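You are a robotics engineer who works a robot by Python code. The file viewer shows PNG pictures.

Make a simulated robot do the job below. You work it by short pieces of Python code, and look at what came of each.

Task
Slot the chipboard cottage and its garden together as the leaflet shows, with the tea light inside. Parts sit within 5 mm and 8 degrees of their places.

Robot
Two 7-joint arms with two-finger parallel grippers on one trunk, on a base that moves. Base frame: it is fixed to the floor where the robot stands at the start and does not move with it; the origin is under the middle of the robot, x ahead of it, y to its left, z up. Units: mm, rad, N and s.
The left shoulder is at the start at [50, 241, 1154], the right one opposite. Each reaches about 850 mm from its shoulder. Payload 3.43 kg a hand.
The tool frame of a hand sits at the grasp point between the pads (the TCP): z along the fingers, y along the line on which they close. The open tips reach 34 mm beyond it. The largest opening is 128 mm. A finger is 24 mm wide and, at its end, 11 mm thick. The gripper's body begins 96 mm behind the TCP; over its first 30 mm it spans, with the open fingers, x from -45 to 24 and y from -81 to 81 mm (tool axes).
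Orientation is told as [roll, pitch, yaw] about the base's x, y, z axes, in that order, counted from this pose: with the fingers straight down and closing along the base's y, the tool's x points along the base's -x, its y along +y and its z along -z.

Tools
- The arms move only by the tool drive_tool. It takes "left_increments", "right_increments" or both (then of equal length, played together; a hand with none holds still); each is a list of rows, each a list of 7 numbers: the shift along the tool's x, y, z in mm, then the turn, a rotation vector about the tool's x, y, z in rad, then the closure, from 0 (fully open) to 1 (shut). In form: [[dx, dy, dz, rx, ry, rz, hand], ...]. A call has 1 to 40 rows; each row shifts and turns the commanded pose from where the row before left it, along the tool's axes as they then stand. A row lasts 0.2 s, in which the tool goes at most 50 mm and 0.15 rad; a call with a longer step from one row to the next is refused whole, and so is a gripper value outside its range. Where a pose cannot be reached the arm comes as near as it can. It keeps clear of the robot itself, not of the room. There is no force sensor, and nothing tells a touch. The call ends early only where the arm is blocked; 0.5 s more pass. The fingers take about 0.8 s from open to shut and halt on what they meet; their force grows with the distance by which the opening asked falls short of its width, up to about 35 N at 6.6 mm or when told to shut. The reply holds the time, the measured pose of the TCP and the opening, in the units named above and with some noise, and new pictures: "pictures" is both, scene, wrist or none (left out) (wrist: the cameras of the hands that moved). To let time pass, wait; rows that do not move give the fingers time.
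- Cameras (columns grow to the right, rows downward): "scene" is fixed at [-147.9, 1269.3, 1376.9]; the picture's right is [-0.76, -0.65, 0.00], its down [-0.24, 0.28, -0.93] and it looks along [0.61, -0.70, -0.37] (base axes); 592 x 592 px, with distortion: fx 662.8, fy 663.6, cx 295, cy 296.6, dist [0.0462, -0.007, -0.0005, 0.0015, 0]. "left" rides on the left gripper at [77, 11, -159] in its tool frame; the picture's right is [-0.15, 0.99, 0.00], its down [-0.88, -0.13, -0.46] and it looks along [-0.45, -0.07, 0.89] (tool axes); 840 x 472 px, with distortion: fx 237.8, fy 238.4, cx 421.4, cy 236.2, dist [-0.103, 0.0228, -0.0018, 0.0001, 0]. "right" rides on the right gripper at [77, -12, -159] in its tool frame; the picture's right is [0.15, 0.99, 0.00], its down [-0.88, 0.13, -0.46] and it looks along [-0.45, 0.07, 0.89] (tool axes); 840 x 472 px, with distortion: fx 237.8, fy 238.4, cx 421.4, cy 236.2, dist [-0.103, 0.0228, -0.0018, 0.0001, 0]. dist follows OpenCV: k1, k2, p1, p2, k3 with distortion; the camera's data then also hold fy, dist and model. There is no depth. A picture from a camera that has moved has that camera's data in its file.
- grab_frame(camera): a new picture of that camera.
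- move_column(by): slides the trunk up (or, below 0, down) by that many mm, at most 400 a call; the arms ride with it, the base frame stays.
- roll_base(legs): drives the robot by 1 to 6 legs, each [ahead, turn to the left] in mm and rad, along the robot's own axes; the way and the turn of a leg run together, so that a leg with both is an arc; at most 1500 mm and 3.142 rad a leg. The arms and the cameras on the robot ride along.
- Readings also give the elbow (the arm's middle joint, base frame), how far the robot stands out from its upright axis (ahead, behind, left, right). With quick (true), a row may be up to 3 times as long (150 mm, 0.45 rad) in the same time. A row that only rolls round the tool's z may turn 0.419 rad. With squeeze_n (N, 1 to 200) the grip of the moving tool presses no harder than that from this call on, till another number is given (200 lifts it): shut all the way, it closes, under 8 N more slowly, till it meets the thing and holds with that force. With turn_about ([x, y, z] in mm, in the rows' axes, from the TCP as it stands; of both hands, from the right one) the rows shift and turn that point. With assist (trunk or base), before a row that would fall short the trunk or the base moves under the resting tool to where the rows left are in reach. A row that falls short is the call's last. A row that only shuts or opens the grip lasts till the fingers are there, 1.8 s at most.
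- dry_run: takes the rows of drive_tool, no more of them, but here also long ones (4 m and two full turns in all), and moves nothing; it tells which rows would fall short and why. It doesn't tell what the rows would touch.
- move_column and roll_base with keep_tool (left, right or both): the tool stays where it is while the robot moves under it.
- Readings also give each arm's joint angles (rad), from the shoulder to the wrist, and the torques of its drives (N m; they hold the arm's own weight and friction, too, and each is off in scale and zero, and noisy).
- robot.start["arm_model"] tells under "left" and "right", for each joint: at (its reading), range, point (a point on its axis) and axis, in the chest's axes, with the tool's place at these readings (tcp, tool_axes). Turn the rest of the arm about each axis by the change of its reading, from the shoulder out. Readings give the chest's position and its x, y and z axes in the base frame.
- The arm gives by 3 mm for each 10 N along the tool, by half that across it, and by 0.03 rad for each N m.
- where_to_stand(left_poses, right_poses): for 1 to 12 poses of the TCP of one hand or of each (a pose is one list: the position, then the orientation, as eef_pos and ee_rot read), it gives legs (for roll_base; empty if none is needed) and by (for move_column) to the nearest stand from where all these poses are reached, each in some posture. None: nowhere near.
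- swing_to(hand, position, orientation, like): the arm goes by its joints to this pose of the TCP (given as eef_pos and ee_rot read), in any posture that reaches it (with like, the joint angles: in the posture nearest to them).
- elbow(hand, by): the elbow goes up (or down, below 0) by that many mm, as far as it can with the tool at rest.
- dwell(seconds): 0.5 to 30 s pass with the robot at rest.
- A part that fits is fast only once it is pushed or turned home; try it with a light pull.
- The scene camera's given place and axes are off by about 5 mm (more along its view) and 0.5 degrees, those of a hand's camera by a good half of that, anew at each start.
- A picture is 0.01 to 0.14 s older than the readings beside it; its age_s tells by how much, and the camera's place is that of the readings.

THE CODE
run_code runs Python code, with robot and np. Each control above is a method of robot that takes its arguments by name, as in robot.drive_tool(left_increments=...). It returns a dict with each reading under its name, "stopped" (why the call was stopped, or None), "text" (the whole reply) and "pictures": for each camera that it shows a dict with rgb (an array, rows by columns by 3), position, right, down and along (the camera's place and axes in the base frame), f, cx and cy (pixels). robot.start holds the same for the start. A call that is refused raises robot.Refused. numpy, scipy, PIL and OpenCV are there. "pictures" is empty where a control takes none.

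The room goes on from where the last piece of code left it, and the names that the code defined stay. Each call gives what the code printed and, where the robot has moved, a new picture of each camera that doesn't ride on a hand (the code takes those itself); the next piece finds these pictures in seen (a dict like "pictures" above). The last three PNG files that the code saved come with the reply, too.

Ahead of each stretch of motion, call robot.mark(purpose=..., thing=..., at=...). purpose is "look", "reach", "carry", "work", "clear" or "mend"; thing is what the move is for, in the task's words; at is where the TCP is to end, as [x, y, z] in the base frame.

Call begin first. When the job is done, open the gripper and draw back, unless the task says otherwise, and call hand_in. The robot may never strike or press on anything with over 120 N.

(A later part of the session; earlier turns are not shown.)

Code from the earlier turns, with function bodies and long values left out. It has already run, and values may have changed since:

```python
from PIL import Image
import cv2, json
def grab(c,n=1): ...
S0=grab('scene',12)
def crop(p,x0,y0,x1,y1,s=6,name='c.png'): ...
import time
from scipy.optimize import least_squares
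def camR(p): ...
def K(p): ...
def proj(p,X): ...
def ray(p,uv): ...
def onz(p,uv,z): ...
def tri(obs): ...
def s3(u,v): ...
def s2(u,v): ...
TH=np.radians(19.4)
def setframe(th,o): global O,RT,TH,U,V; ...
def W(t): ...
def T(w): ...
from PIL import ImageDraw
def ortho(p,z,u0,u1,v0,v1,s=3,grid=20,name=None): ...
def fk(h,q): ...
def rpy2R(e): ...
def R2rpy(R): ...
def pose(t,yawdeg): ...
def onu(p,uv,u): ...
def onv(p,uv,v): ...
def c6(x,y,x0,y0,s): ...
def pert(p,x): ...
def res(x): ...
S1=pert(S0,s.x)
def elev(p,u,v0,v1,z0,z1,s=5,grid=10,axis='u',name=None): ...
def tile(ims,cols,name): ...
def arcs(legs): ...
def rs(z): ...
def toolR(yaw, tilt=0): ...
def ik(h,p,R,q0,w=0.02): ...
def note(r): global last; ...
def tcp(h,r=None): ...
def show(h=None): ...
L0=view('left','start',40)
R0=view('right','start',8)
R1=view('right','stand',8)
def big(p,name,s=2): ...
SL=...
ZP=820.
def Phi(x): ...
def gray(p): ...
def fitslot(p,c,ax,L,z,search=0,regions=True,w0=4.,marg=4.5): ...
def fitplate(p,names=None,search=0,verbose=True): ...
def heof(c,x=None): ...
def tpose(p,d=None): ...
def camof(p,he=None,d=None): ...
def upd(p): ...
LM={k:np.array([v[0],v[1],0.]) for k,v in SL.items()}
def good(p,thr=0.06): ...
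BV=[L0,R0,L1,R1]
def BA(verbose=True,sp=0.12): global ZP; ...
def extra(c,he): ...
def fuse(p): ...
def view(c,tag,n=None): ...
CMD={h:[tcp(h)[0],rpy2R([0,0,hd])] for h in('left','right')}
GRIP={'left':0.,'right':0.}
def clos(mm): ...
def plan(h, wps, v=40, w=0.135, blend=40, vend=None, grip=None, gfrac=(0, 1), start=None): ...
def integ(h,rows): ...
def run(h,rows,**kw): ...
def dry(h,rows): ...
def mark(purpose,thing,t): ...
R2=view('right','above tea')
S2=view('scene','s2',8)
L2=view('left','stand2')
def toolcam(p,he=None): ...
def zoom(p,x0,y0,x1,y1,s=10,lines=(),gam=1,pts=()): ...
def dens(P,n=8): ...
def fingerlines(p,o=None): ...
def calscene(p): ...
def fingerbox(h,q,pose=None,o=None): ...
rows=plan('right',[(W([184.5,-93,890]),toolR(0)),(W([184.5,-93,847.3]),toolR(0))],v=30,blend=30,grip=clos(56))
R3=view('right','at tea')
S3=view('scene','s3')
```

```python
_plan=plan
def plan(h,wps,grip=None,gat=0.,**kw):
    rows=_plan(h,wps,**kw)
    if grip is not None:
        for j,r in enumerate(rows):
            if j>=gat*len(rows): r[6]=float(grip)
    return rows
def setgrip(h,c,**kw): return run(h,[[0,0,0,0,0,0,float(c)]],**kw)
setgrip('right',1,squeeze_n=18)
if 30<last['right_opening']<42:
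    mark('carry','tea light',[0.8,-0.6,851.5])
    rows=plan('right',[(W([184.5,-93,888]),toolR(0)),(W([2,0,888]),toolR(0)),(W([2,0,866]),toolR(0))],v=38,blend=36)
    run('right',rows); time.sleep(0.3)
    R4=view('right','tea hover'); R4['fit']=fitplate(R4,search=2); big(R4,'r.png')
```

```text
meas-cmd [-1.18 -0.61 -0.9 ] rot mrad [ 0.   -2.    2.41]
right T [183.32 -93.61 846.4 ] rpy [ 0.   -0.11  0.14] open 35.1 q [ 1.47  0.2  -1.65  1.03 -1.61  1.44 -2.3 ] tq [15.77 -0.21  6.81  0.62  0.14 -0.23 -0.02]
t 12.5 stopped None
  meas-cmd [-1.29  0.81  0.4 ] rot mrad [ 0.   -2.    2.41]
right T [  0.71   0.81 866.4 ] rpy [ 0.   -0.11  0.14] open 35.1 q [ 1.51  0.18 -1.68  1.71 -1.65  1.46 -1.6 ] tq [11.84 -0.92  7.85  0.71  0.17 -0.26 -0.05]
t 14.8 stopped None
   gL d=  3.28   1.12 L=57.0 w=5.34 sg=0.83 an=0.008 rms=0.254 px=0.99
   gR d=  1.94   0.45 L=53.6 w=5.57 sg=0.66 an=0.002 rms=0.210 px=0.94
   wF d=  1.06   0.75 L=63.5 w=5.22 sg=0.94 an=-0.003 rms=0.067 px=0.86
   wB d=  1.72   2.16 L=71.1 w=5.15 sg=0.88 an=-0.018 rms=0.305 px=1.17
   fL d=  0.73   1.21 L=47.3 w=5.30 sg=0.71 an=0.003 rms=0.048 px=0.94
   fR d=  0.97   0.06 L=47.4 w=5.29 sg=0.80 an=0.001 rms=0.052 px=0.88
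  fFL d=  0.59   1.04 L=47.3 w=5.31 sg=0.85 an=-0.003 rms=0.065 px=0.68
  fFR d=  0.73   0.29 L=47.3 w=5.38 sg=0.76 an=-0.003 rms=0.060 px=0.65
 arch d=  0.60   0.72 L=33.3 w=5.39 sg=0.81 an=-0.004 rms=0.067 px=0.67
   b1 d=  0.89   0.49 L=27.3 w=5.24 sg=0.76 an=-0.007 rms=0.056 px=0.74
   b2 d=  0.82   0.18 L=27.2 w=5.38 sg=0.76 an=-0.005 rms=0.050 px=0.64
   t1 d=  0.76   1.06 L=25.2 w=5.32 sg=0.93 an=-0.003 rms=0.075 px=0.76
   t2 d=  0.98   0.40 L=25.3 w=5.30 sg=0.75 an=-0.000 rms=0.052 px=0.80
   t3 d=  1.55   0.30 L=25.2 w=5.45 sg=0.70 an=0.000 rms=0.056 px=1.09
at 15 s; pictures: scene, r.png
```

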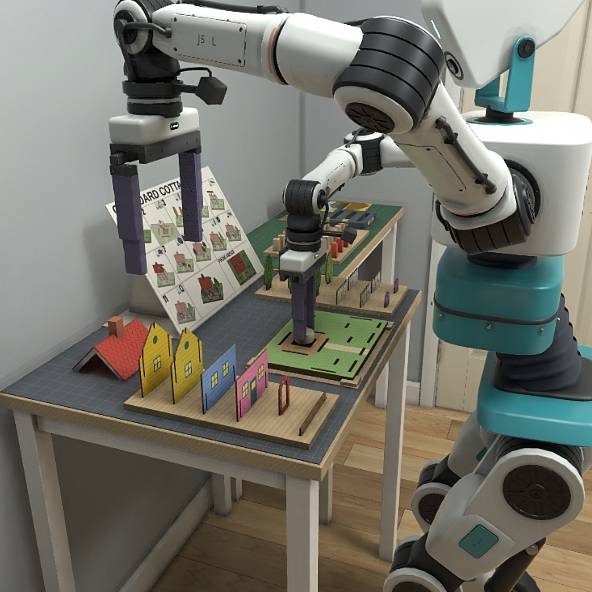

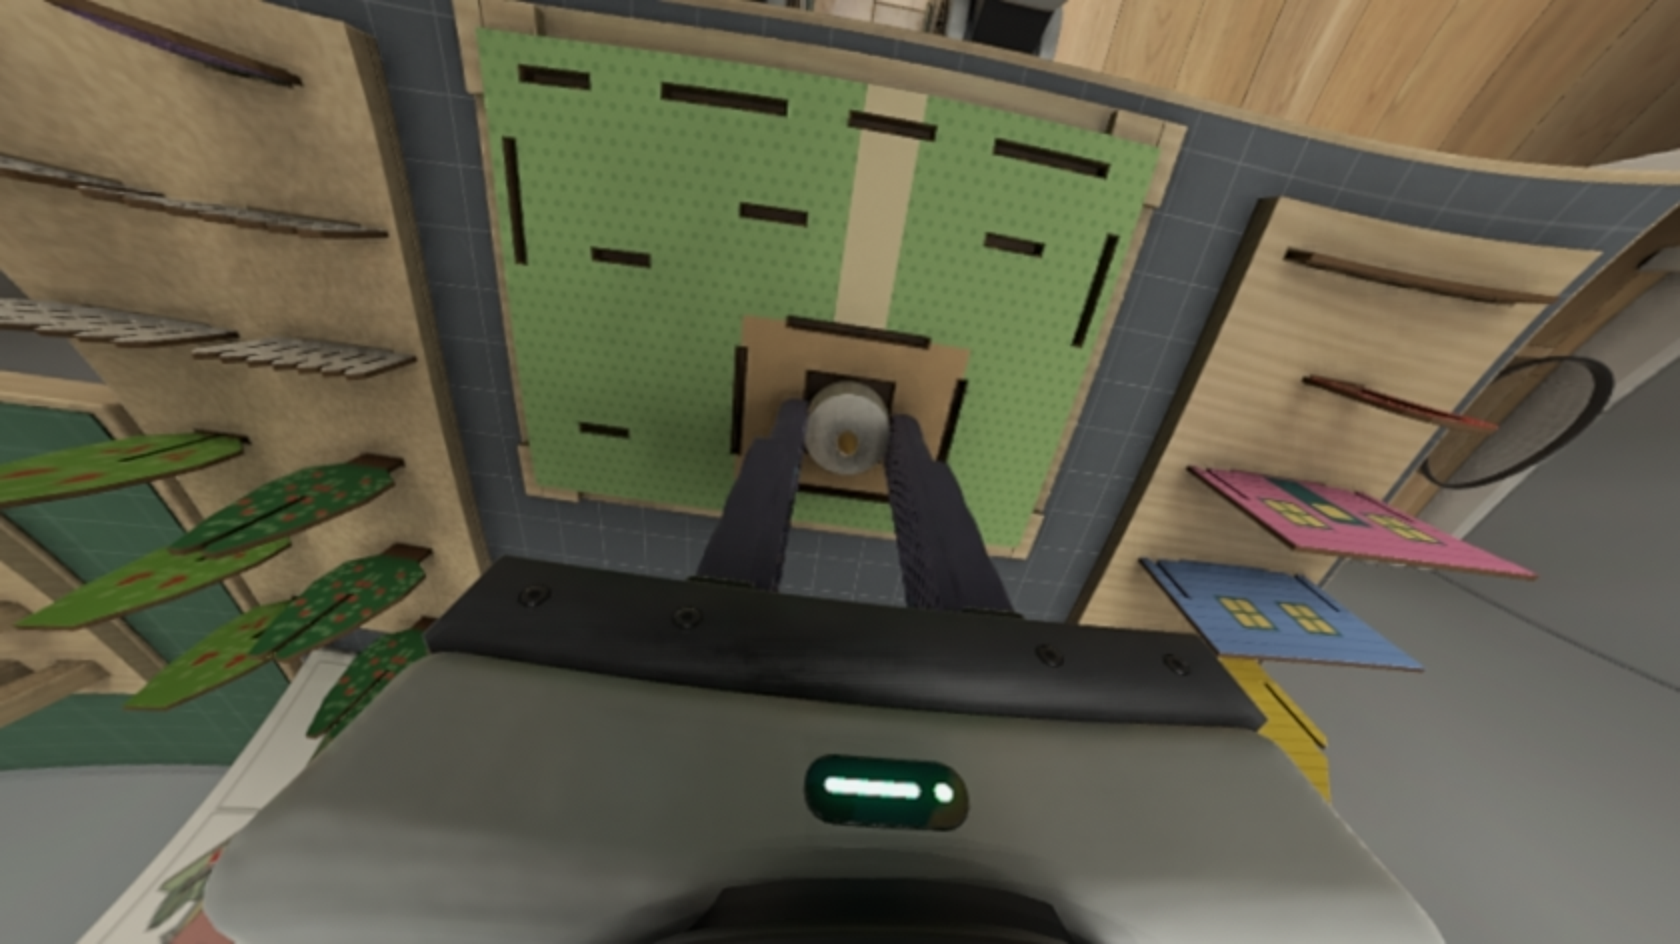

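```python
def good(p,thr=0.085):
    p['obs']={k:f['uv'] for k,f in p['fit'].items() if f['rms']<thr and abs(f['w']-4.9)<1.0 and abs(f['L']-SL[k][3]-.8)<1.5 and abs(f['an'])<0.03}
    return p['obs']
good(R4); BV.append(R4)
R3['fit']=fitplate(R3,['wB','t3'],search=2); good(R3); BV.append(R3)
BA()
def circ(p,c,z,r0):
    # radial edge fit of bright disc in plane z
    pts=[]
    for a in np.radians(np.arange(0,360,6)):
        rr=np.arange(r0-4,r0+4,.1); X=W(np.c_[c[0]+rr*np.cos(a),c[1]+rr*np.sin(a),np.full(len(rr),z)]); uv=proj(p,X).astype(np.float32)
        I=cv2.remap(gray(p),uv[None,:,0],uv[None,:,1],cv2.INTER_CUBIC)[0]; g=-np.gradient(cv2.GaussianBlur(I[None],(0,0),3)[0]); k=g.argmax()
        pts.append([c[0]+rr[k]*np.cos(a),c[1]+rr[k]*np.sin(a)])
    pts=np.array(pts); s=least_squares(lambda x:np.hypot(*(pts-x[:2]).T)-x[2],[*c,r0],loss='cauchy',f_scale=.2); return s.x
zt=tpose(R4)[0][2]-tpose(R3)[0][2]+820.
print('tea before',circ(R3,[183,-93],820,18.7),'tcp',T(tpose(R3)[0]))
print('tea now',circ(R4,[0,0],zt,18.7),zt,'tcp',T(tpose(R4)[0]))
print('recess',(LM['gL']+LM['gR']+LM['wF']+LM['wB'])/4)
tile([ortho(R4,ZP,-60,60,-60,60,7,10),ortho(R1,ZP,-60,60,-60,60,7,10)],2,'f.png')
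im=ortho(R4,ZP,-140,75,-170,120,6,0,name='o1.png')
```

```text
wB d= -0.13  -0.58 L=63.1 w=5.42 sg=0.76 an=-0.003 rms=0.043 px=0.55
left start 12 d [-0.26  0.04 -0.18  0.06  0.26 -0.41] rms 0.039 max 0.09
right start 12 d [ 0.13  0.14  0.02  0.02 -0.17 -0.04] rms 0.041 max 0.16
left stand 12 d [ 0.24  0.06  0.16  0.01 -0.27  0.34] rms 0.042 max 0.10
right stand 14 d [0.12 0.01 0.27 0.13 0.02 0.64] rms 0.039 max 0.09
right above tea 1 d [-0.32 -0.33  0.11 -0.08  0.1   0.07] rms 0.016 max 0.02
right tea hover 11 d [-0.09 -0.48 -0.59 -0.14 -0.08 -0.4 ] rms 0.026 max 0.06
right at tea 1 d [ 0.17  0.58  0.12  0.05  0.04 -0.22] rms 0.018 max 0.02
HE L [0.59 0.52 0.73 1.79 0.6  5.29] +- [1.7  1.76 2.19 1.47 1.62 1.9 ]
HE R [ 2.55 -2.17 -0.83  0.89 -5.41 -0.34] +- [2.01 2.02 2.19 1.04 1.32 1.74]
{'plate': np.float64(816.0066564428942)} [2.25]
{'gL': [-0.74, 48.47], 'gR': [-0.71, -51.73], 'wF': [-40.61, -1.77], 'wB': [39.46, -1.72], 'fL': [-73.76, 95.55], 'fR': [-73.7, -148.86], 'fFL': [-118.79, 61.43], 'fFR': [-118.73, -64.79], 'arch': [-118.74, -1.62], 'b1': [-81.71, -42.78], 'b2': [-118.69, -128.83], 't1': [-85.74, 55.44], 't2': [-57.59, -104.81], 't3': [22.59, -116.98]}
tea before [181.08 -94.27  18.48] tcp [184.02 -93.88 846.17]
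tea now [-1.66 -0.85 18.27] 839.4923687975996 tcp [  1.21   0.   865.66]
recess [-0.65 -1.68  0.  ]
at 15 s; pictures: f.png, o1.png
```

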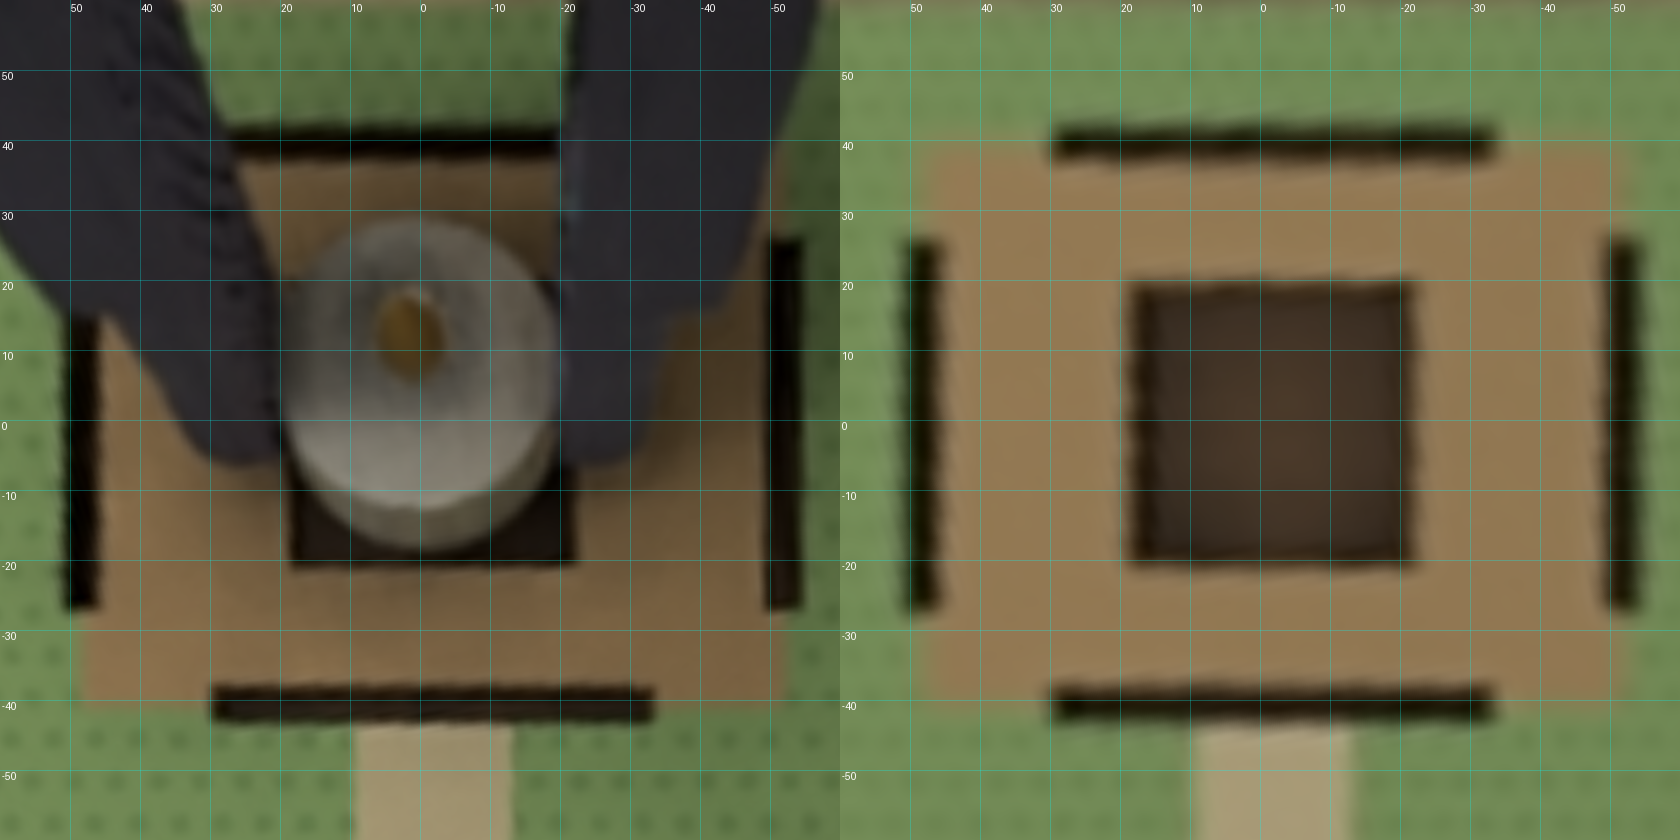

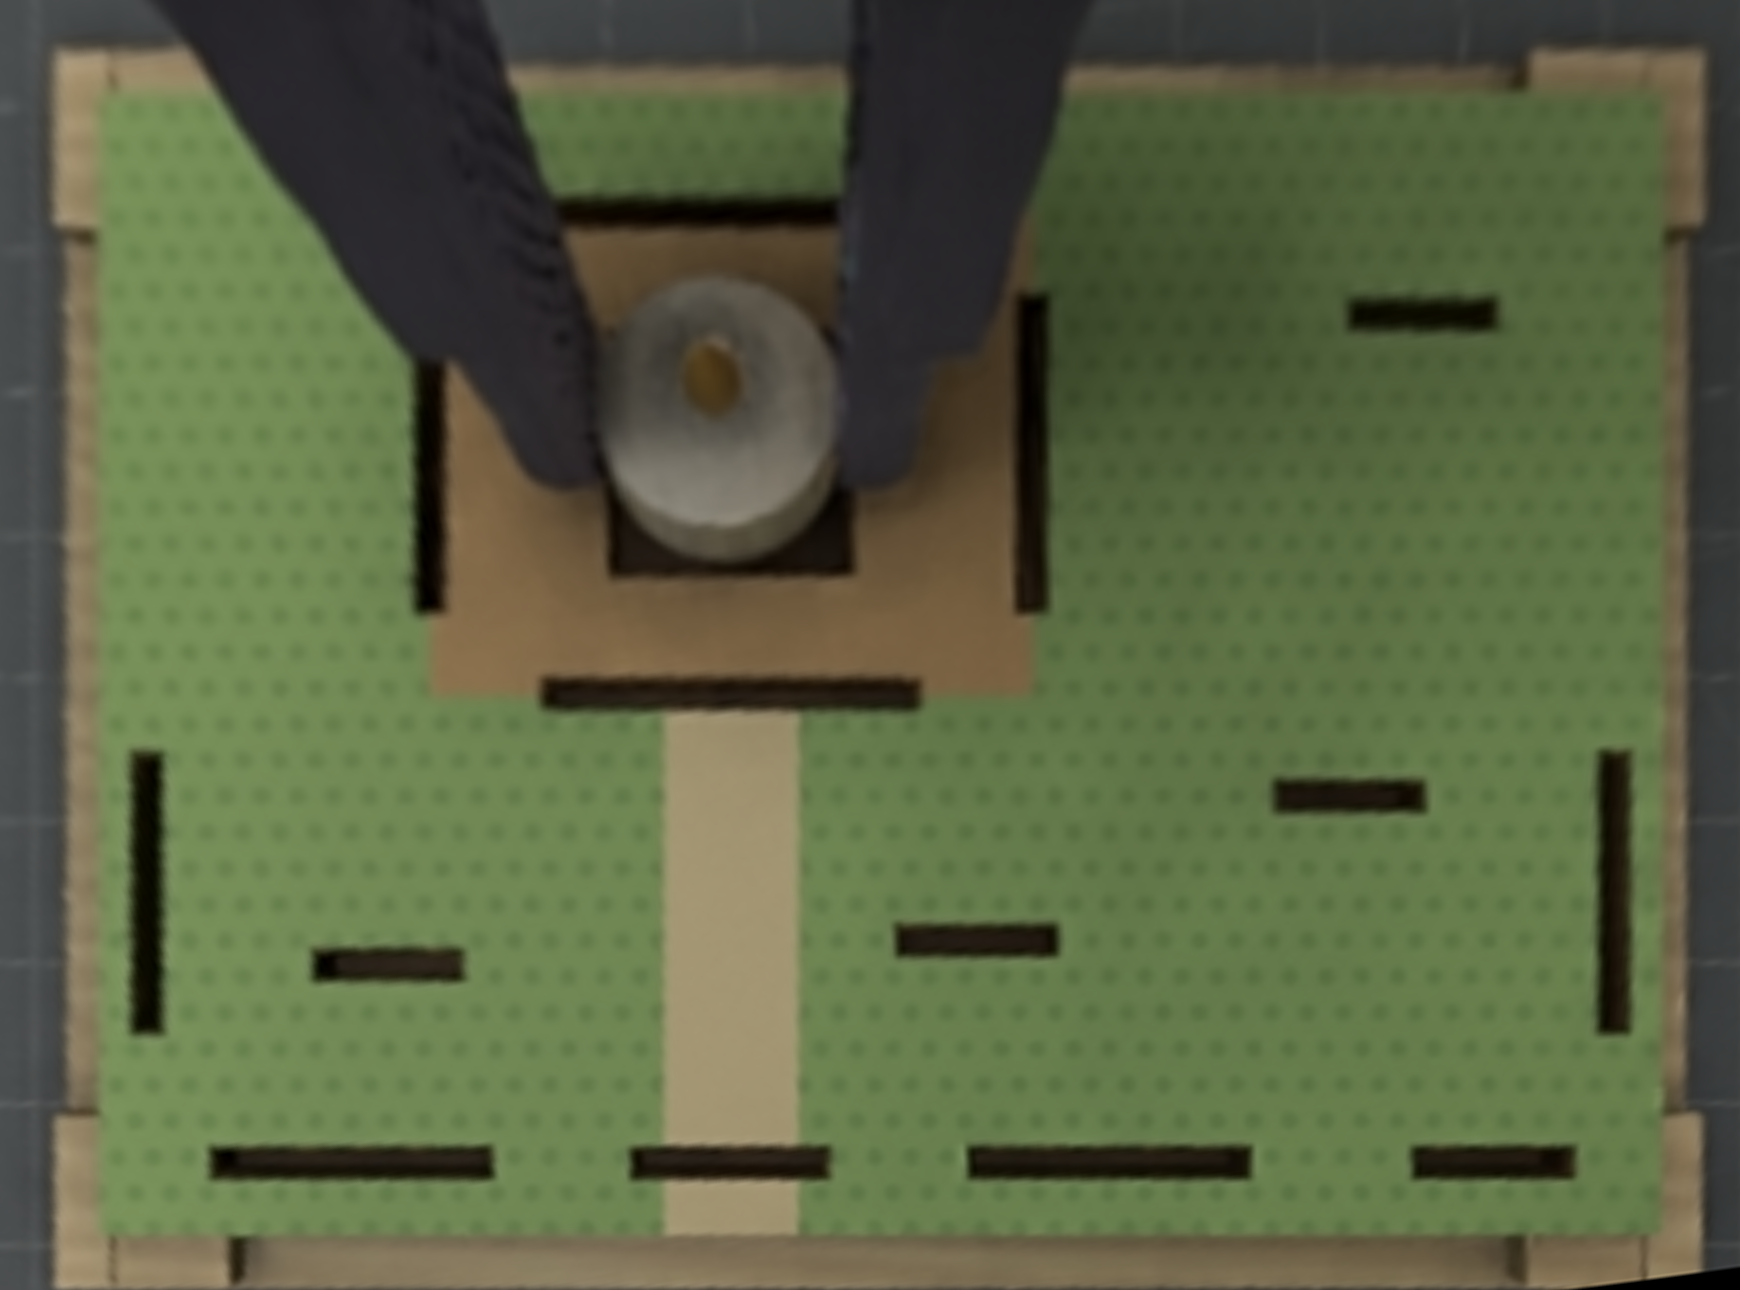

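```python
def rel(h,d,**kw):
    return plan(h,[(CMD[h][0]+RT@np.array(d,float),CMD[h][1])],**kw)
def steps(h,ds,grip=None):
    R=CMD[h][1]; g=GRIP[h] if grip is None else grip
    return [[*map(float,R.T@RT@np.array(d,float)),0.,0.,0.,float(g)] for d in ds]
run('right',steps('right',[[1.0,-0.8,-2.5],[0,0,-4],[0,0,-4],[0,0,-2.5],[0,0,-1.3]]))
R5=view('right','tea down'); R5['fit']=fitplate(R5,['wF','fL','fR','fFL','fFR','arch','b1','b2','t1','t2','t3'],verbose=False); good(R5); BV.append(R5); BA(False); print(R5['d'])
zt=tpose(R5)[0][2]-tpose(R3)[0][2]+820.
print('tea now',circ(R5,[0,0],zt,18.7),zt,'tcp',T(tpose(R5)[0])); print('recess',(LM['gL']+LM['gR']+LM['wF']+LM['wB'])/4)
S5=view('scene','s5')
tile([ortho(R5,ZP,-50,50,-50,50,7,10),zoom(S5,275,310,335,365,12,gam=1.5)],2,'f.png')
```

```text
meas-cmd [-1.22 -0.46  0.8 ] rot mrad [ 0.   -2.    2.41]
right T [  1.78  -1.26 852.5 ] rpy [ 0.   -0.11  0.14] open 35.1 q [ 1.49  0.18 -1.69  1.7  -1.67  1.45 -1.61] tq [10.37 -0.99  6.77  0.54 -0.07 -0.48 -0.04]
t 16.0 stopped None
HE L [0.25 0.68 0.69 1.69 0.68 4.67] +- [1.64 1.73 2.19 1.45 1.6  1.81]
HE R [ 1.84 -1.85 -0.8   1.12 -5.37 -0.95] +- [1.87 1.92 2.19 0.96 1.24 1.65]
{'plate': np.float64(815.9101504360189)} [2.23]
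[ 0.32  0.36 -0.05 -0.   -0.   -0.  ]
tea now [ 0.17 -2.02 18.27] 826.8994262048915 tcp [  2.38  -1.42 853.08]
recess [-0.12 -1.51  0.  ]
at 16 s; pictures: scene, f.png
```

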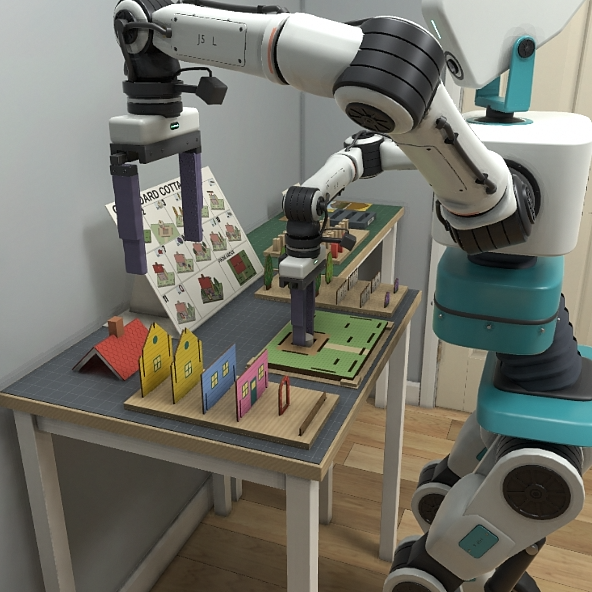

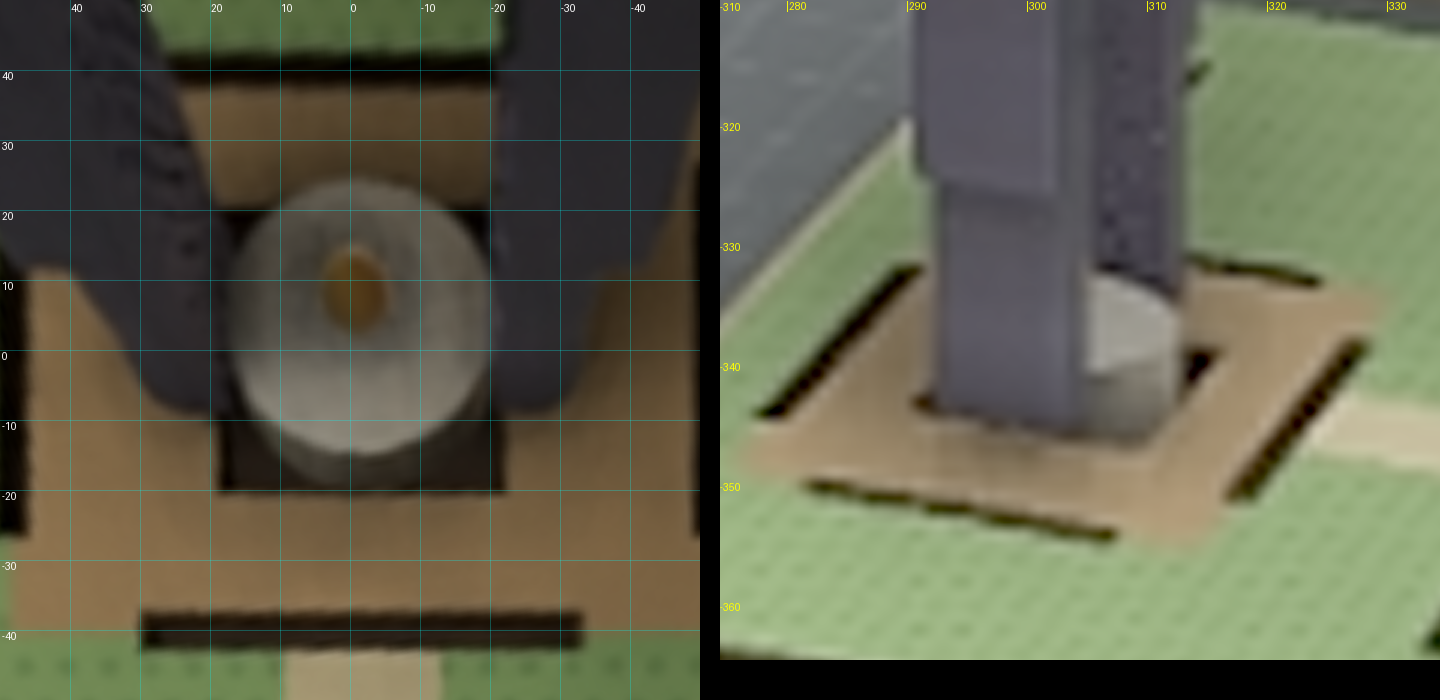

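```python
mark('clear','tea light',[-40,-270,915])
setgrip('right',clos(50),squeeze_n=200)
rows=plan('right',[(W([2,-1,925]),toolR(0)),(W([-40,-270,925]),toolR(0))],v=42,blend=50,grip=clos(26),gat=0.5)
run('right',rows); time.sleep(.3)
R6=view('right','park'); R6['fit']=fitplate(R6,search=0); good(R6); BV.append(R6); big(R6,'r.png')
print('tea',circ(R6,[0,0],826,18.5))
print(last['chest position'],last['trunk travel left (down, up)'])
```

```text
meas-cmd [ 0.12  0.02 -0.2 ] rot mrad [ 0.   -2.    2.41]
right T [  3.12  -0.78 851.5 ] rpy [ 0.   -0.11  0.14] open 50.1 q [ 1.48  0.18 -1.7   1.7  -1.68  1.44 -1.61] tq [11.9  -0.56  7.99  1.16  0.04 -0.31  0.  ]
t 16.8 stopped None
  meas-cmd [-1.44 -0.92 -0.3 ] rot mrad [3.  2.  2.4]
right T [ -41.44 -270.92  924.7 ] rpy [0.17 0.11 0.14] open 25.8 q [ 1.63  1.14 -1.6   2.27 -1.53  1.57 -2.01] tq [ 8.08 -0.88  6.71  0.21  0.11 -0.22  0.01]
t 19.4 stopped None
   gL d=  0.08  -0.45 L=53.1 w=4.75 sg=0.66 an=0.004 rms=0.030 px=1.95
   gR d=  0.14  -0.21 L=53.3 w=4.89 sg=0.63 an=0.001 rms=0.038 px=1.64
   wF d=  0.12  -0.11 L=63.1 w=4.93 sg=0.83 an=-0.003 rms=0.035 px=1.37
   wB d= -0.06  -0.43 L=62.7 w=4.81 sg=0.69 an=-0.004 rms=0.042 px=1.71
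   fL d=  0.08  -0.63 L=46.8 w=4.78 sg=0.68 an=0.002 rms=0.032 px=1.82
   fR d=  0.25  -0.01 L=47.1 w=5.08 sg=0.65 an=0.000 rms=0.050 px=1.26
  fFL d=  0.25  -0.61 L=46.7 w=4.90 sg=0.88 an=-0.000 rms=0.058 px=1.12
  fFR d=  0.28  -0.03 L=46.8 w=4.96 sg=0.84 an=0.000 rms=0.054 px=1.07
 arch d=  0.25  -0.29 L=33.1 w=4.99 sg=0.83 an=0.001 rms=0.053 px=1.10
   b1 d=  0.23  -0.13 L=26.8 w=4.84 sg=0.75 an=-0.008 rms=0.046 px=1.19
   b2 d=  0.29   0.01 L=27.1 w=5.03 sg=0.81 an=-0.002 rms=0.054 px=1.03
   t1 d=  0.16  -0.46 L=24.7 w=5.03 sg=0.83 an=-0.003 rms=0.039 px=1.25
   t2 d=  0.24   0.01 L=24.8 w=4.97 sg=0.74 an=-0.007 rms=0.042 px=1.23
   t3 d= -0.02  -0.00 L=25.1 w=5.14 sg=0.72 an=-0.003 rms=0.036 px=1.53
tea [ 0.44 -2.02 18.38]
[236.8, 227.7, 1150.4] [-325.0, 76.0]
at 19 s; pictures: scene, r.png
```

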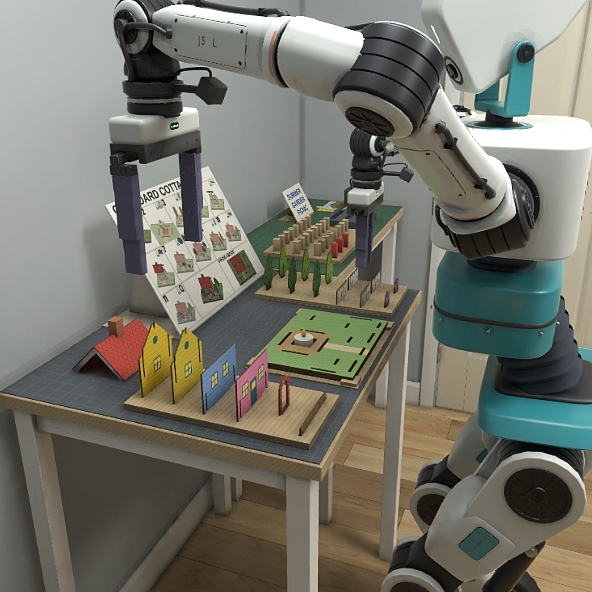

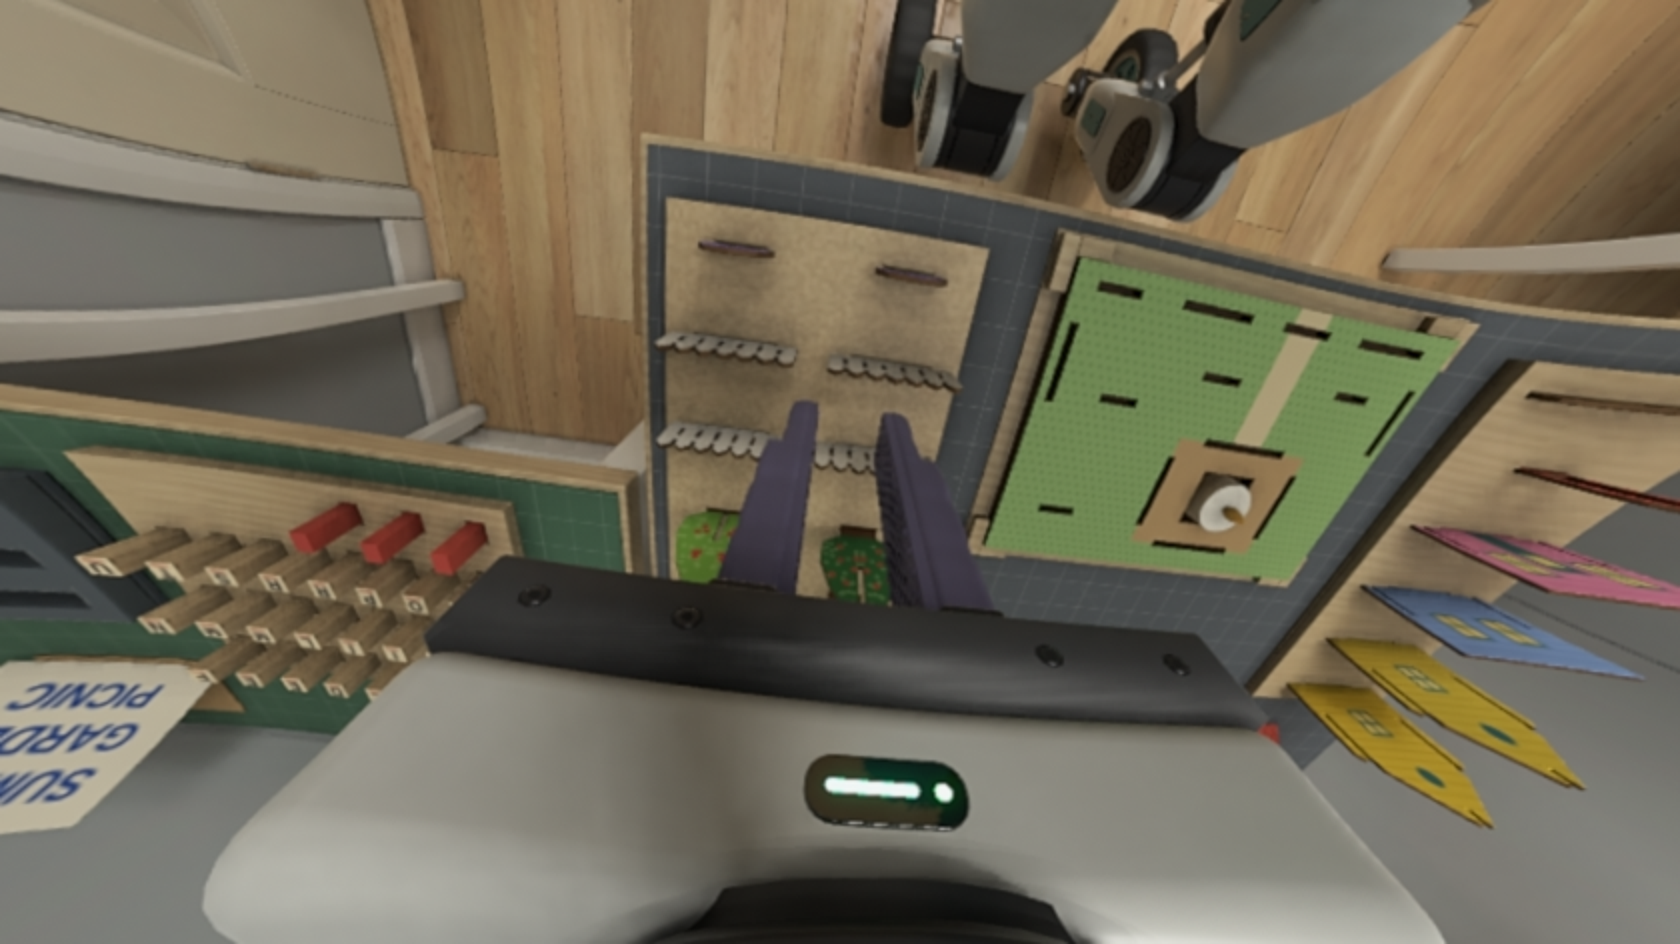

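```python
BA(False)
for k in('position','right','down','along'): S2[k]=S1[k].copy()
calscene(S2)
ch=T(last['chest position']); print(ch)
q0=np.array([1.6,0.6,-1.5,1.3,1.6,-1.6,-0.6])
qg,e=ik('left',np.array([117,239,1040])-ch,RT.T@toolR(-90),q0); print(qg,e,fk('left',qg)[2][3]+ch)
qs=np.array(last['left_joint angles'])
for a in np.linspace(0,1,9):
    p_,R_,pts=fk('left',qs+(qg-qs)*a); print(round(a,2),p_+ch,R_[:,2],pts[3]+ch)
q=qg
for t,y,ti in [([117,239,909],-90,0),([0,50,940],0,0),([0,-50,909],0,0),([177,239,909],-90,0),([40,0,980],-90,0),([-107,240,855],-90,0),([0,0,975],-90,0),([290,165,910],0,20),([0,0,1020],0,20),([-117,0,890],-90,0)]:
    q,e=ik('left',np.array(t)-ch,RT.T@toolR(y,ti),q); print(t,y,q,round(e,3),fk('left',q)[2][3]+ch)
tile([elev(R6,u-1.5,170,310,805,945,4) for u in [177,117,57,-3]]+[elev(S2,u-1.5,170,310,805,945,4) for u in [177,117,57,-3]],4,'e1.png')
ortho(L2,816,-140,220,150,340,4,10,'o1.png')
```

```text
HE L [0.4  0.9  0.72 1.52 0.63 4.34] +- [1.55 1.57 2.19 1.43 1.58 1.49]
HE R [ 1.92 -1.54 -0.83  0.71 -5.51 -1.27] +- [1.67 1.65 2.19 0.76 0.91 1.3 ]
{'plate': np.float64(816.0118181091805)} [2.22]
['gL', 'gR', 'wF', 'wB', 'fFL', 'b1', 't1', 't2', 't3'] [-7.    6.69  6.75  7.42  2.97 -4.66] 0.05033213939769598
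[-387.5   -22.57 1150.4 ]
[ 1.75  0.78 -1.44  1.51  1.69 -1.83 -0.82] 6.555837765798623e-05 [-107.44  422.28 1195.66]
0.0 [  41.84  395.1  1146.02] [ 0. -0. -1.] [-249.75  452.77 1334.59]
0.12 [   2.34  471.4  1133.86] [ 0.06 -0.08 -1.  ] [-303.77  488.21 1300.85]
0.25 [ -25.2   507.92 1092.27] [ 0.09 -0.19 -0.98] [-333.96  513.18 1248.77]
0.38 [ -27.46  504.14 1039.87] [ 0.08 -0.32 -0.95] [-334.81  526.48 1191.22]
0.5 [ -5.45 466.7  996.82] [ 0.05 -0.41 -0.91] [-307.21  527.6  1142.2 ]
0.62 [ 29.82 407.61 975.8 ] [-0.01 -0.44 -0.9 ] [-258.32  516.68 1113.74]
0.75 [ 65.75 341.35 979.03] [-0.07 -0.39 -0.92] [-199.84  494.53 1113.28]
0.88 [  94.98  281.74 1001.92] [-0.08 -0.23 -0.97] [-145.37  462.48 1142.17]
1.0 [ 117.  239. 1040.] [-0.  0. -1.] [-107.44  422.28 1195.66]
[117, 239, 909] -90 [ 1.54  0.83 -1.54  1.59  1.55 -1.58 -0.8 ] 0.0 [-112.82  432.91 1143.05]
[0, 50, 940] 0 [ 1.63  0.49 -1.55  1.94  1.63 -1.6   1.45] 0.001 [ -54.5   345.53 1166.36]
[0, -50, 909] 0 [ 1.58  0.16 -1.59  1.71  1.57 -1.55  1.54] 0.0 [ -28.45  249.24 1151.27]
[177, 239, 909] -90 [ 1.57  0.66 -1.59  1.27  1.58 -1.55 -0.96] 0.001 [ -80.91  393.58 1150.21]
[40, 0, 980] -90 [ 1.71  0.29 -1.54  1.66  1.71 -1.63 -0.2 ] 0.0 [ -38.36  289.53 1194.4 ]
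[-107, 240, 855] -90 [ 1.5   1.28 -1.77  2.47  1.35 -1.42 -0.36] 0.0 [-230.41  509.93 1139.14]
[0, 0, 975] -90 [ 1.72  0.32 -1.54  1.82  1.73 -1.61 -0.07] 0.0 [ -40.69  297.63 1196.33]
[290, 165, 910] 0 [ 1.57  0.41 -1.64  1.04  1.39 -1.23  0.67] 0.0 [ -45.36  324.   1149.04]
[0, 0, 1020] 0 [ 1.89  0.33 -1.55  2.06  1.55 -1.59  1.73] 0.0 [ -53.29  299.35 1246.11]
[-117, 0, 890] -90 [ 1.64  0.28 -1.71  2.2   1.55 -1.43  0.35] 0.0 [ -34.88  286.25 1167.62]
at 19 s; pictures: o1.png
```

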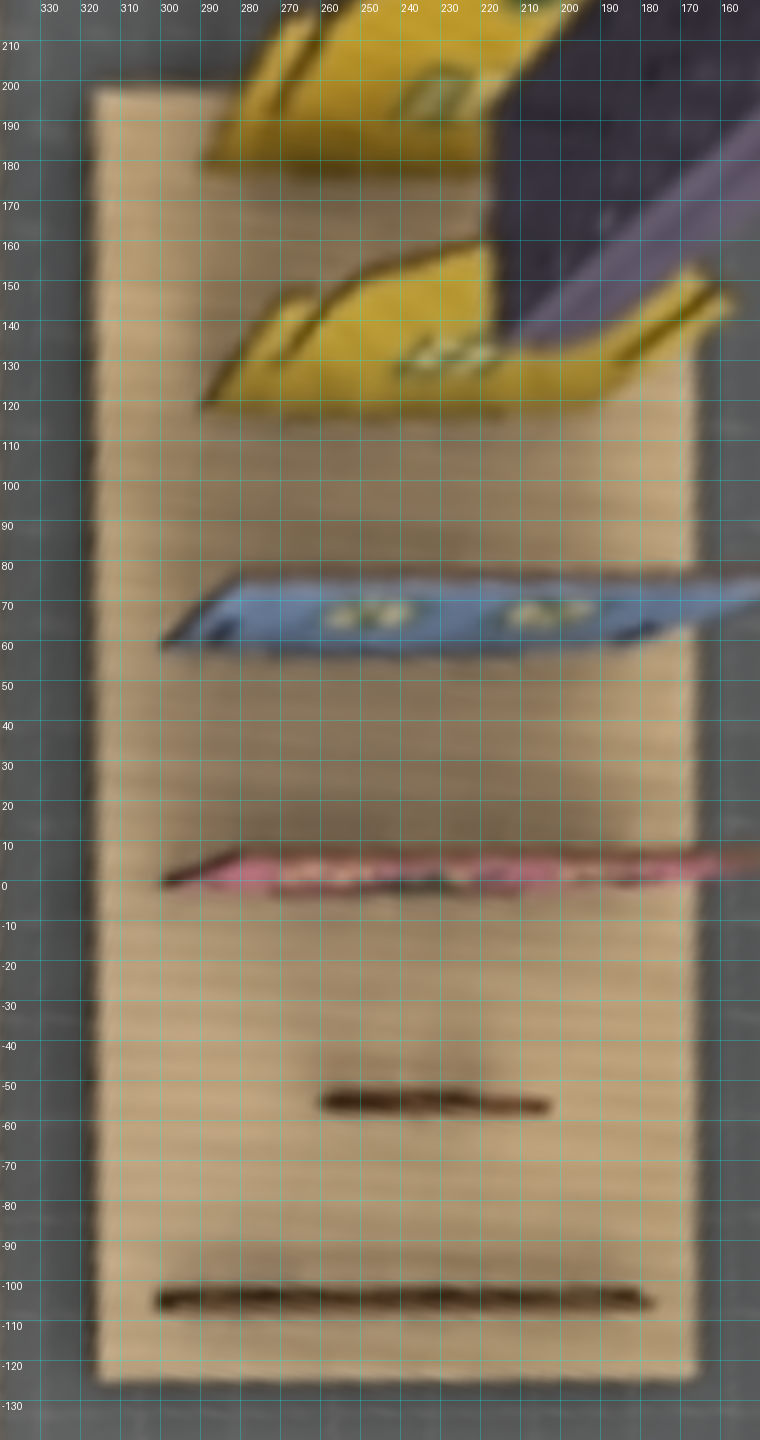

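```python
tgt=np.array([118,240,1085.])
qg,e=ik('left',tgt-ch,RT.T@toolR(-90),np.array([1.85,0.8,-1.5,1.5,1.6,-1.7,-0.8])); print(qg,e)
low=[]
for a in np.linspace(0,1,21):
    p_,R_,pts=fk('left',qs+(qg-qs)*a); tips=np.array([p_+ch+R_@[0,s*75,34] for s in(-1,1)]); low.append(tips[tips[:,2].argmin()])
print(np.array(low)[::2])
if min(l[2] for l in low)>955:
    mark('reach','gable',[118,240,909])
    try:
        r=note(robot.swing_to(hand='left',position=list(map(float,W(tgt))),orientation=[0,0,float(TH-np.pi/2)],like=list(map(float,qg)))); print(r['text'])
        CMD['left']=[W(tgt),toolR(-90)]; show('left')
        L3=view('left','over gable high'); L3['fit']=fitplate(L3,search=3); big(L3,'l.png')
    except robot.Refused as e: print('refused',e)
```

```text
[ 1.88  0.74 -1.49  1.43  1.76 -1.89 -0.85] 5.55589075473111e-05
[[  42.    470.08 1111.96]
 [   7.16  532.7  1103.19]
 [ -18.15  567.73 1070.48]
 [ -23.81  573.95 1025.02]
 [  -7.35  553.4   980.47]
 [  26.68  511.02  948.53]
 [  69.55  453.94  935.86]
 [ 112.09  390.46  943.37]
 [ 147.87  329.01  967.76]
 [ 174.55  277.04 1004.54]
 [  43.    240.   1051.  ]]
at 19 s; pictures: none, as the robot has not moved
```

```python
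mark('reach','gable',[118,240,909])
try:
    r=note(robot.swing_to(hand='left',position=list(map(float,W(tgt))),orientation=[0,0,float(TH-np.pi/2)],like=list(map(float,qg)))); print(r['text'])
    CMD['left']=[W(tgt),toolR(-90)]; show('left'); time.sleep(.3)
    L3=view('left','over gable high'); L3['fit']=fitplate(L3,search=3); big(L3,'l.png')
except robot.Refused as e: print('refused',e)
```

```text
t: 24.4
left_eef_pos: [626.4, 643.8, 1084.3]
left_ee_rot: [0.0, -0.002, -1.233]
left_opening: 128.1
left_joint angles: [1.967, 0.737, -1.639, 1.428, 1.838, -1.806, -0.867]
left_joint torques: [11.28, -0.69, 6.09, -1.75, -0.26, -0.09, -0.18]
left_elbow: [347.2, 726.5, 1247.7]
right_eef_pos: [645.8, 108.9, 924.6]
right_ee_rot: [0.0, 0.002, 0.34]
right_opening: 25.8
right_joint angles: [1.646, 1.133, -1.627, 2.265, -1.536, 1.56, -2.005]
right_joint torques: [7.61, -0.24, 6.63, 0.49, 0.13, -0.22, 0.03]
right_elbow: [598.5, -185.9, 1157.8]
trunk travel left (down, up): [-325.0, 76.0]
robot x, y, heading: [239.2, 229.7, 0.344]
stands out: [588.0, 280.0, 499.0, 573.0]
chest position: [237.2, 227.9, 1152.2]
chest axes: [[0.9407, 0.3391, 0.0], [-0.3391, 0.9407, 0.0], [0.0, 0.0, 1.0]]
left T [ 118.19  240.5  1084.3 ] rpy [  0.    -0.11 -90.05] open 128.1 q [ 1.97  0.74 -1.64  1.43  1.84 -1.81 -0.87] tq [11.28 -0.69  6.09 -1.75 -0.26 -0.09 -0.18]
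t 24.4 stopped None
   gL d=  0.53  -0.04 L=53.1 w=4.41 sg=0.66 an=0.004 rms=0.034 px=2.54
   gR d=  0.69   0.15 L=53.0 w=4.32 sg=0.66 an=0.000 rms=0.031 px=3.07
   wF d=  0.57   0.12 L=61.9 w=4.79 sg=0.71 an=0.008 rms=0.031 px=2.40
   wB d=  0.48  -0.00 L=63.2 w=4.63 sg=0.74 an=0.000 rms=0.037 px=2.28
   fL d=-12.00  -4.52 L=60.2 w=9.00 sg=2.10 an=0.200 rms=0.172 px=2.36
   fR d= -8.00  -8.31 L=64.6 w=1.60 sg=2.50 an=0.047 rms=0.020 px=3.73
  fFL d= 12.00  -8.39 L=36.0 w=5.20 sg=1.07 an=0.200 rms=0.043 px=2.43
  fFR d=  3.95 -12.00 L=64.7 w=4.98 sg=1.03 an=-0.156 rms=0.355 px=2.71
 arch d=  0.61   0.23 L=31.7 w=4.52 sg=0.66 an=0.011 rms=0.144 px=2.57
   b1 d=  0.53   0.13 L=26.5 w=4.54 sg=0.68 an=-0.011 rms=0.030 px=2.57
   b2 d= -7.92 -12.00 L=25.7 w=2.98 sg=2.50 an=0.043 rms=0.029 px=2.87
   t1 d= -2.16  10.00 L=36.0 w=9.00 sg=1.70 an=-0.135 rms=0.245 px=2.37
   t2 d= -6.00 -12.00 L=12.0 w=1.00 sg=2.50 an=-0.200 rms=0.011 px=2.66
   t3 d= -5.37 -12.00 L=12.0 w=1.00 sg=2.50 an=0.200 rms=0.011 px=2.56
at 24 s; pictures: scene, l.png
```

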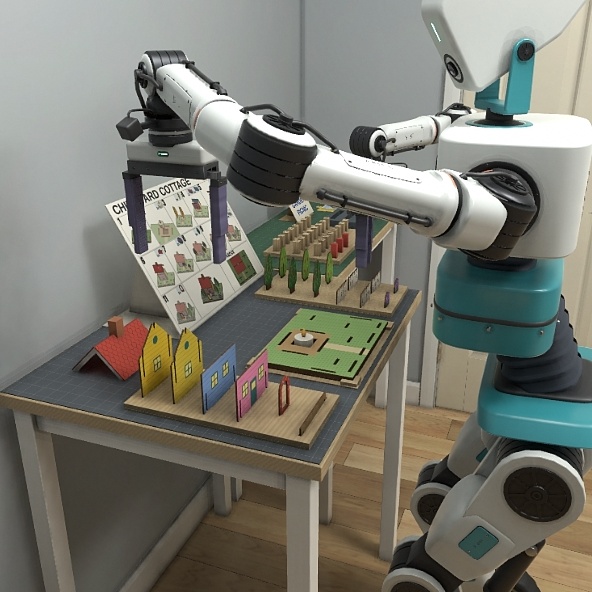

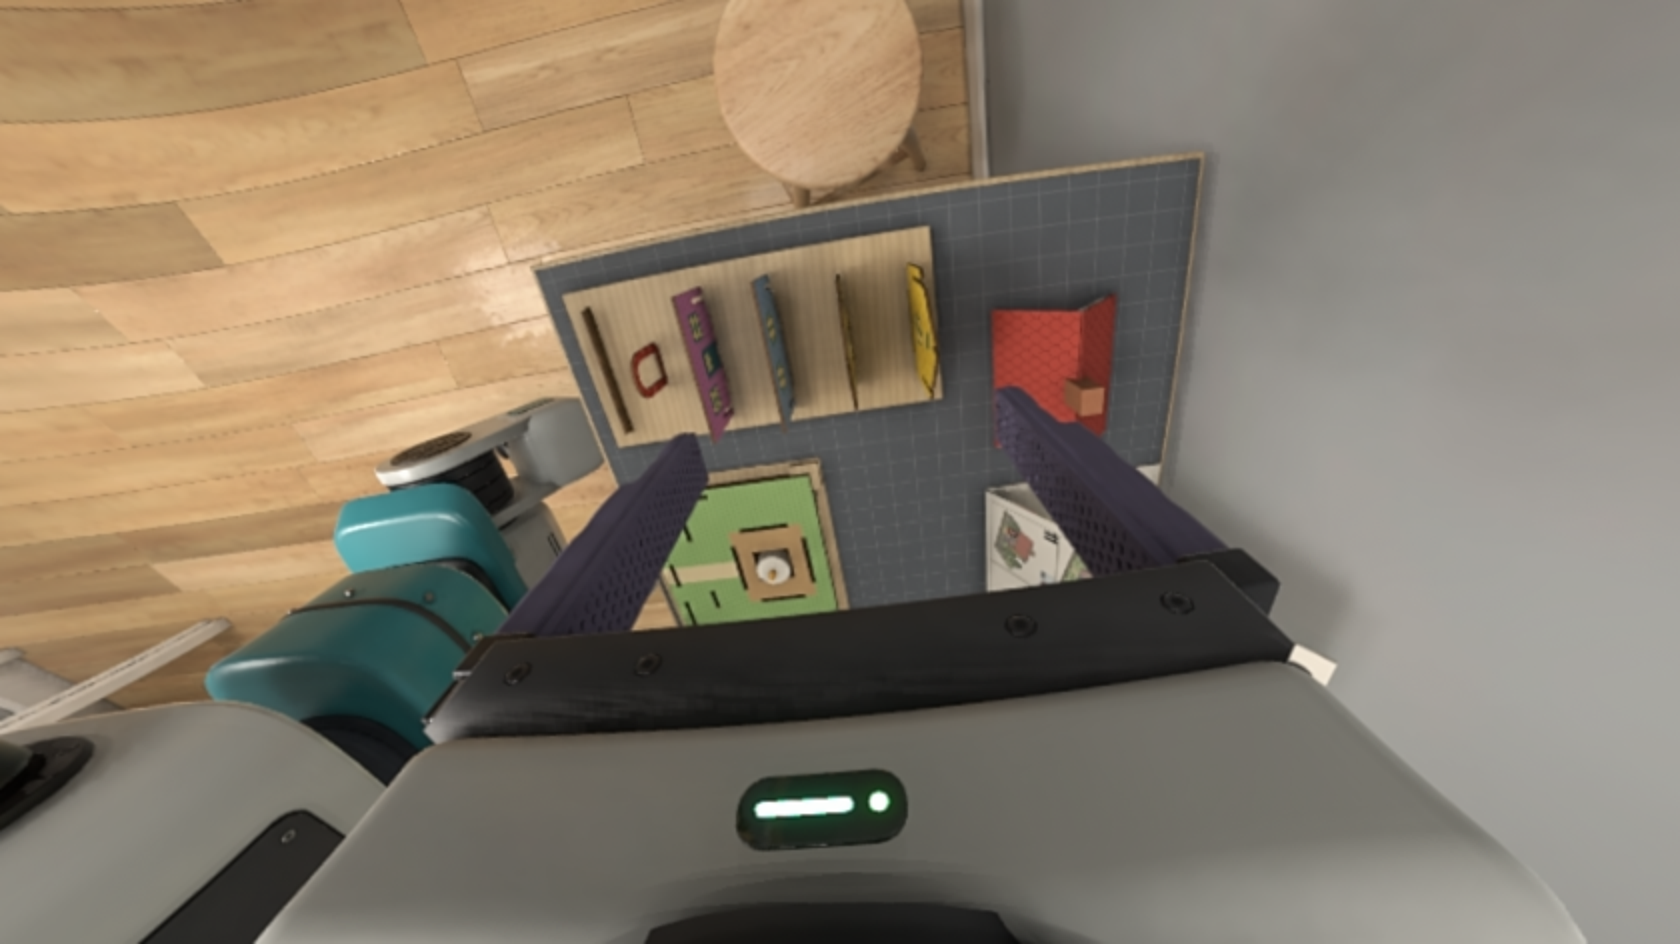

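```python
good(L3); BV.append(L3); BA(False)
rows=plan('left',[(W([118.3,240,975]),toolR(-90))],v=28,grip=clos(22))
run('left',rows); time.sleep(.3)
L4=view('left','over gable'); big(L4,'l.png')
```

```text
HE L [0.28 0.71 0.72 1.59 0.38 4.39] +- [0.88 0.82 2.18 1.37 1.44 1.2 ]
HE R [ 1.72 -1.86 -0.83  0.7  -5.51 -1.18] +- [0.73 0.66 2.18 0.75 0.9  1.03]
{'plate': np.float64(815.9610519874194)} [2.2]
  meas-cmd [ 0.22 -0.68  0.3 ] rot mrad [ 1.   2.  -1.8]
left T [118.52 239.32 975.3 ] rpy [ -0.11   0.06 -90.1 ] open 21.9 q [ 1.78  0.8  -1.7   1.56  1.72 -1.6  -0.83] tq [11.77  0.1   6.43 -1.41 -0.21 -0.1  -0.13]
t 26.0 stopped None
at 26 s; pictures: scene, l.png
```

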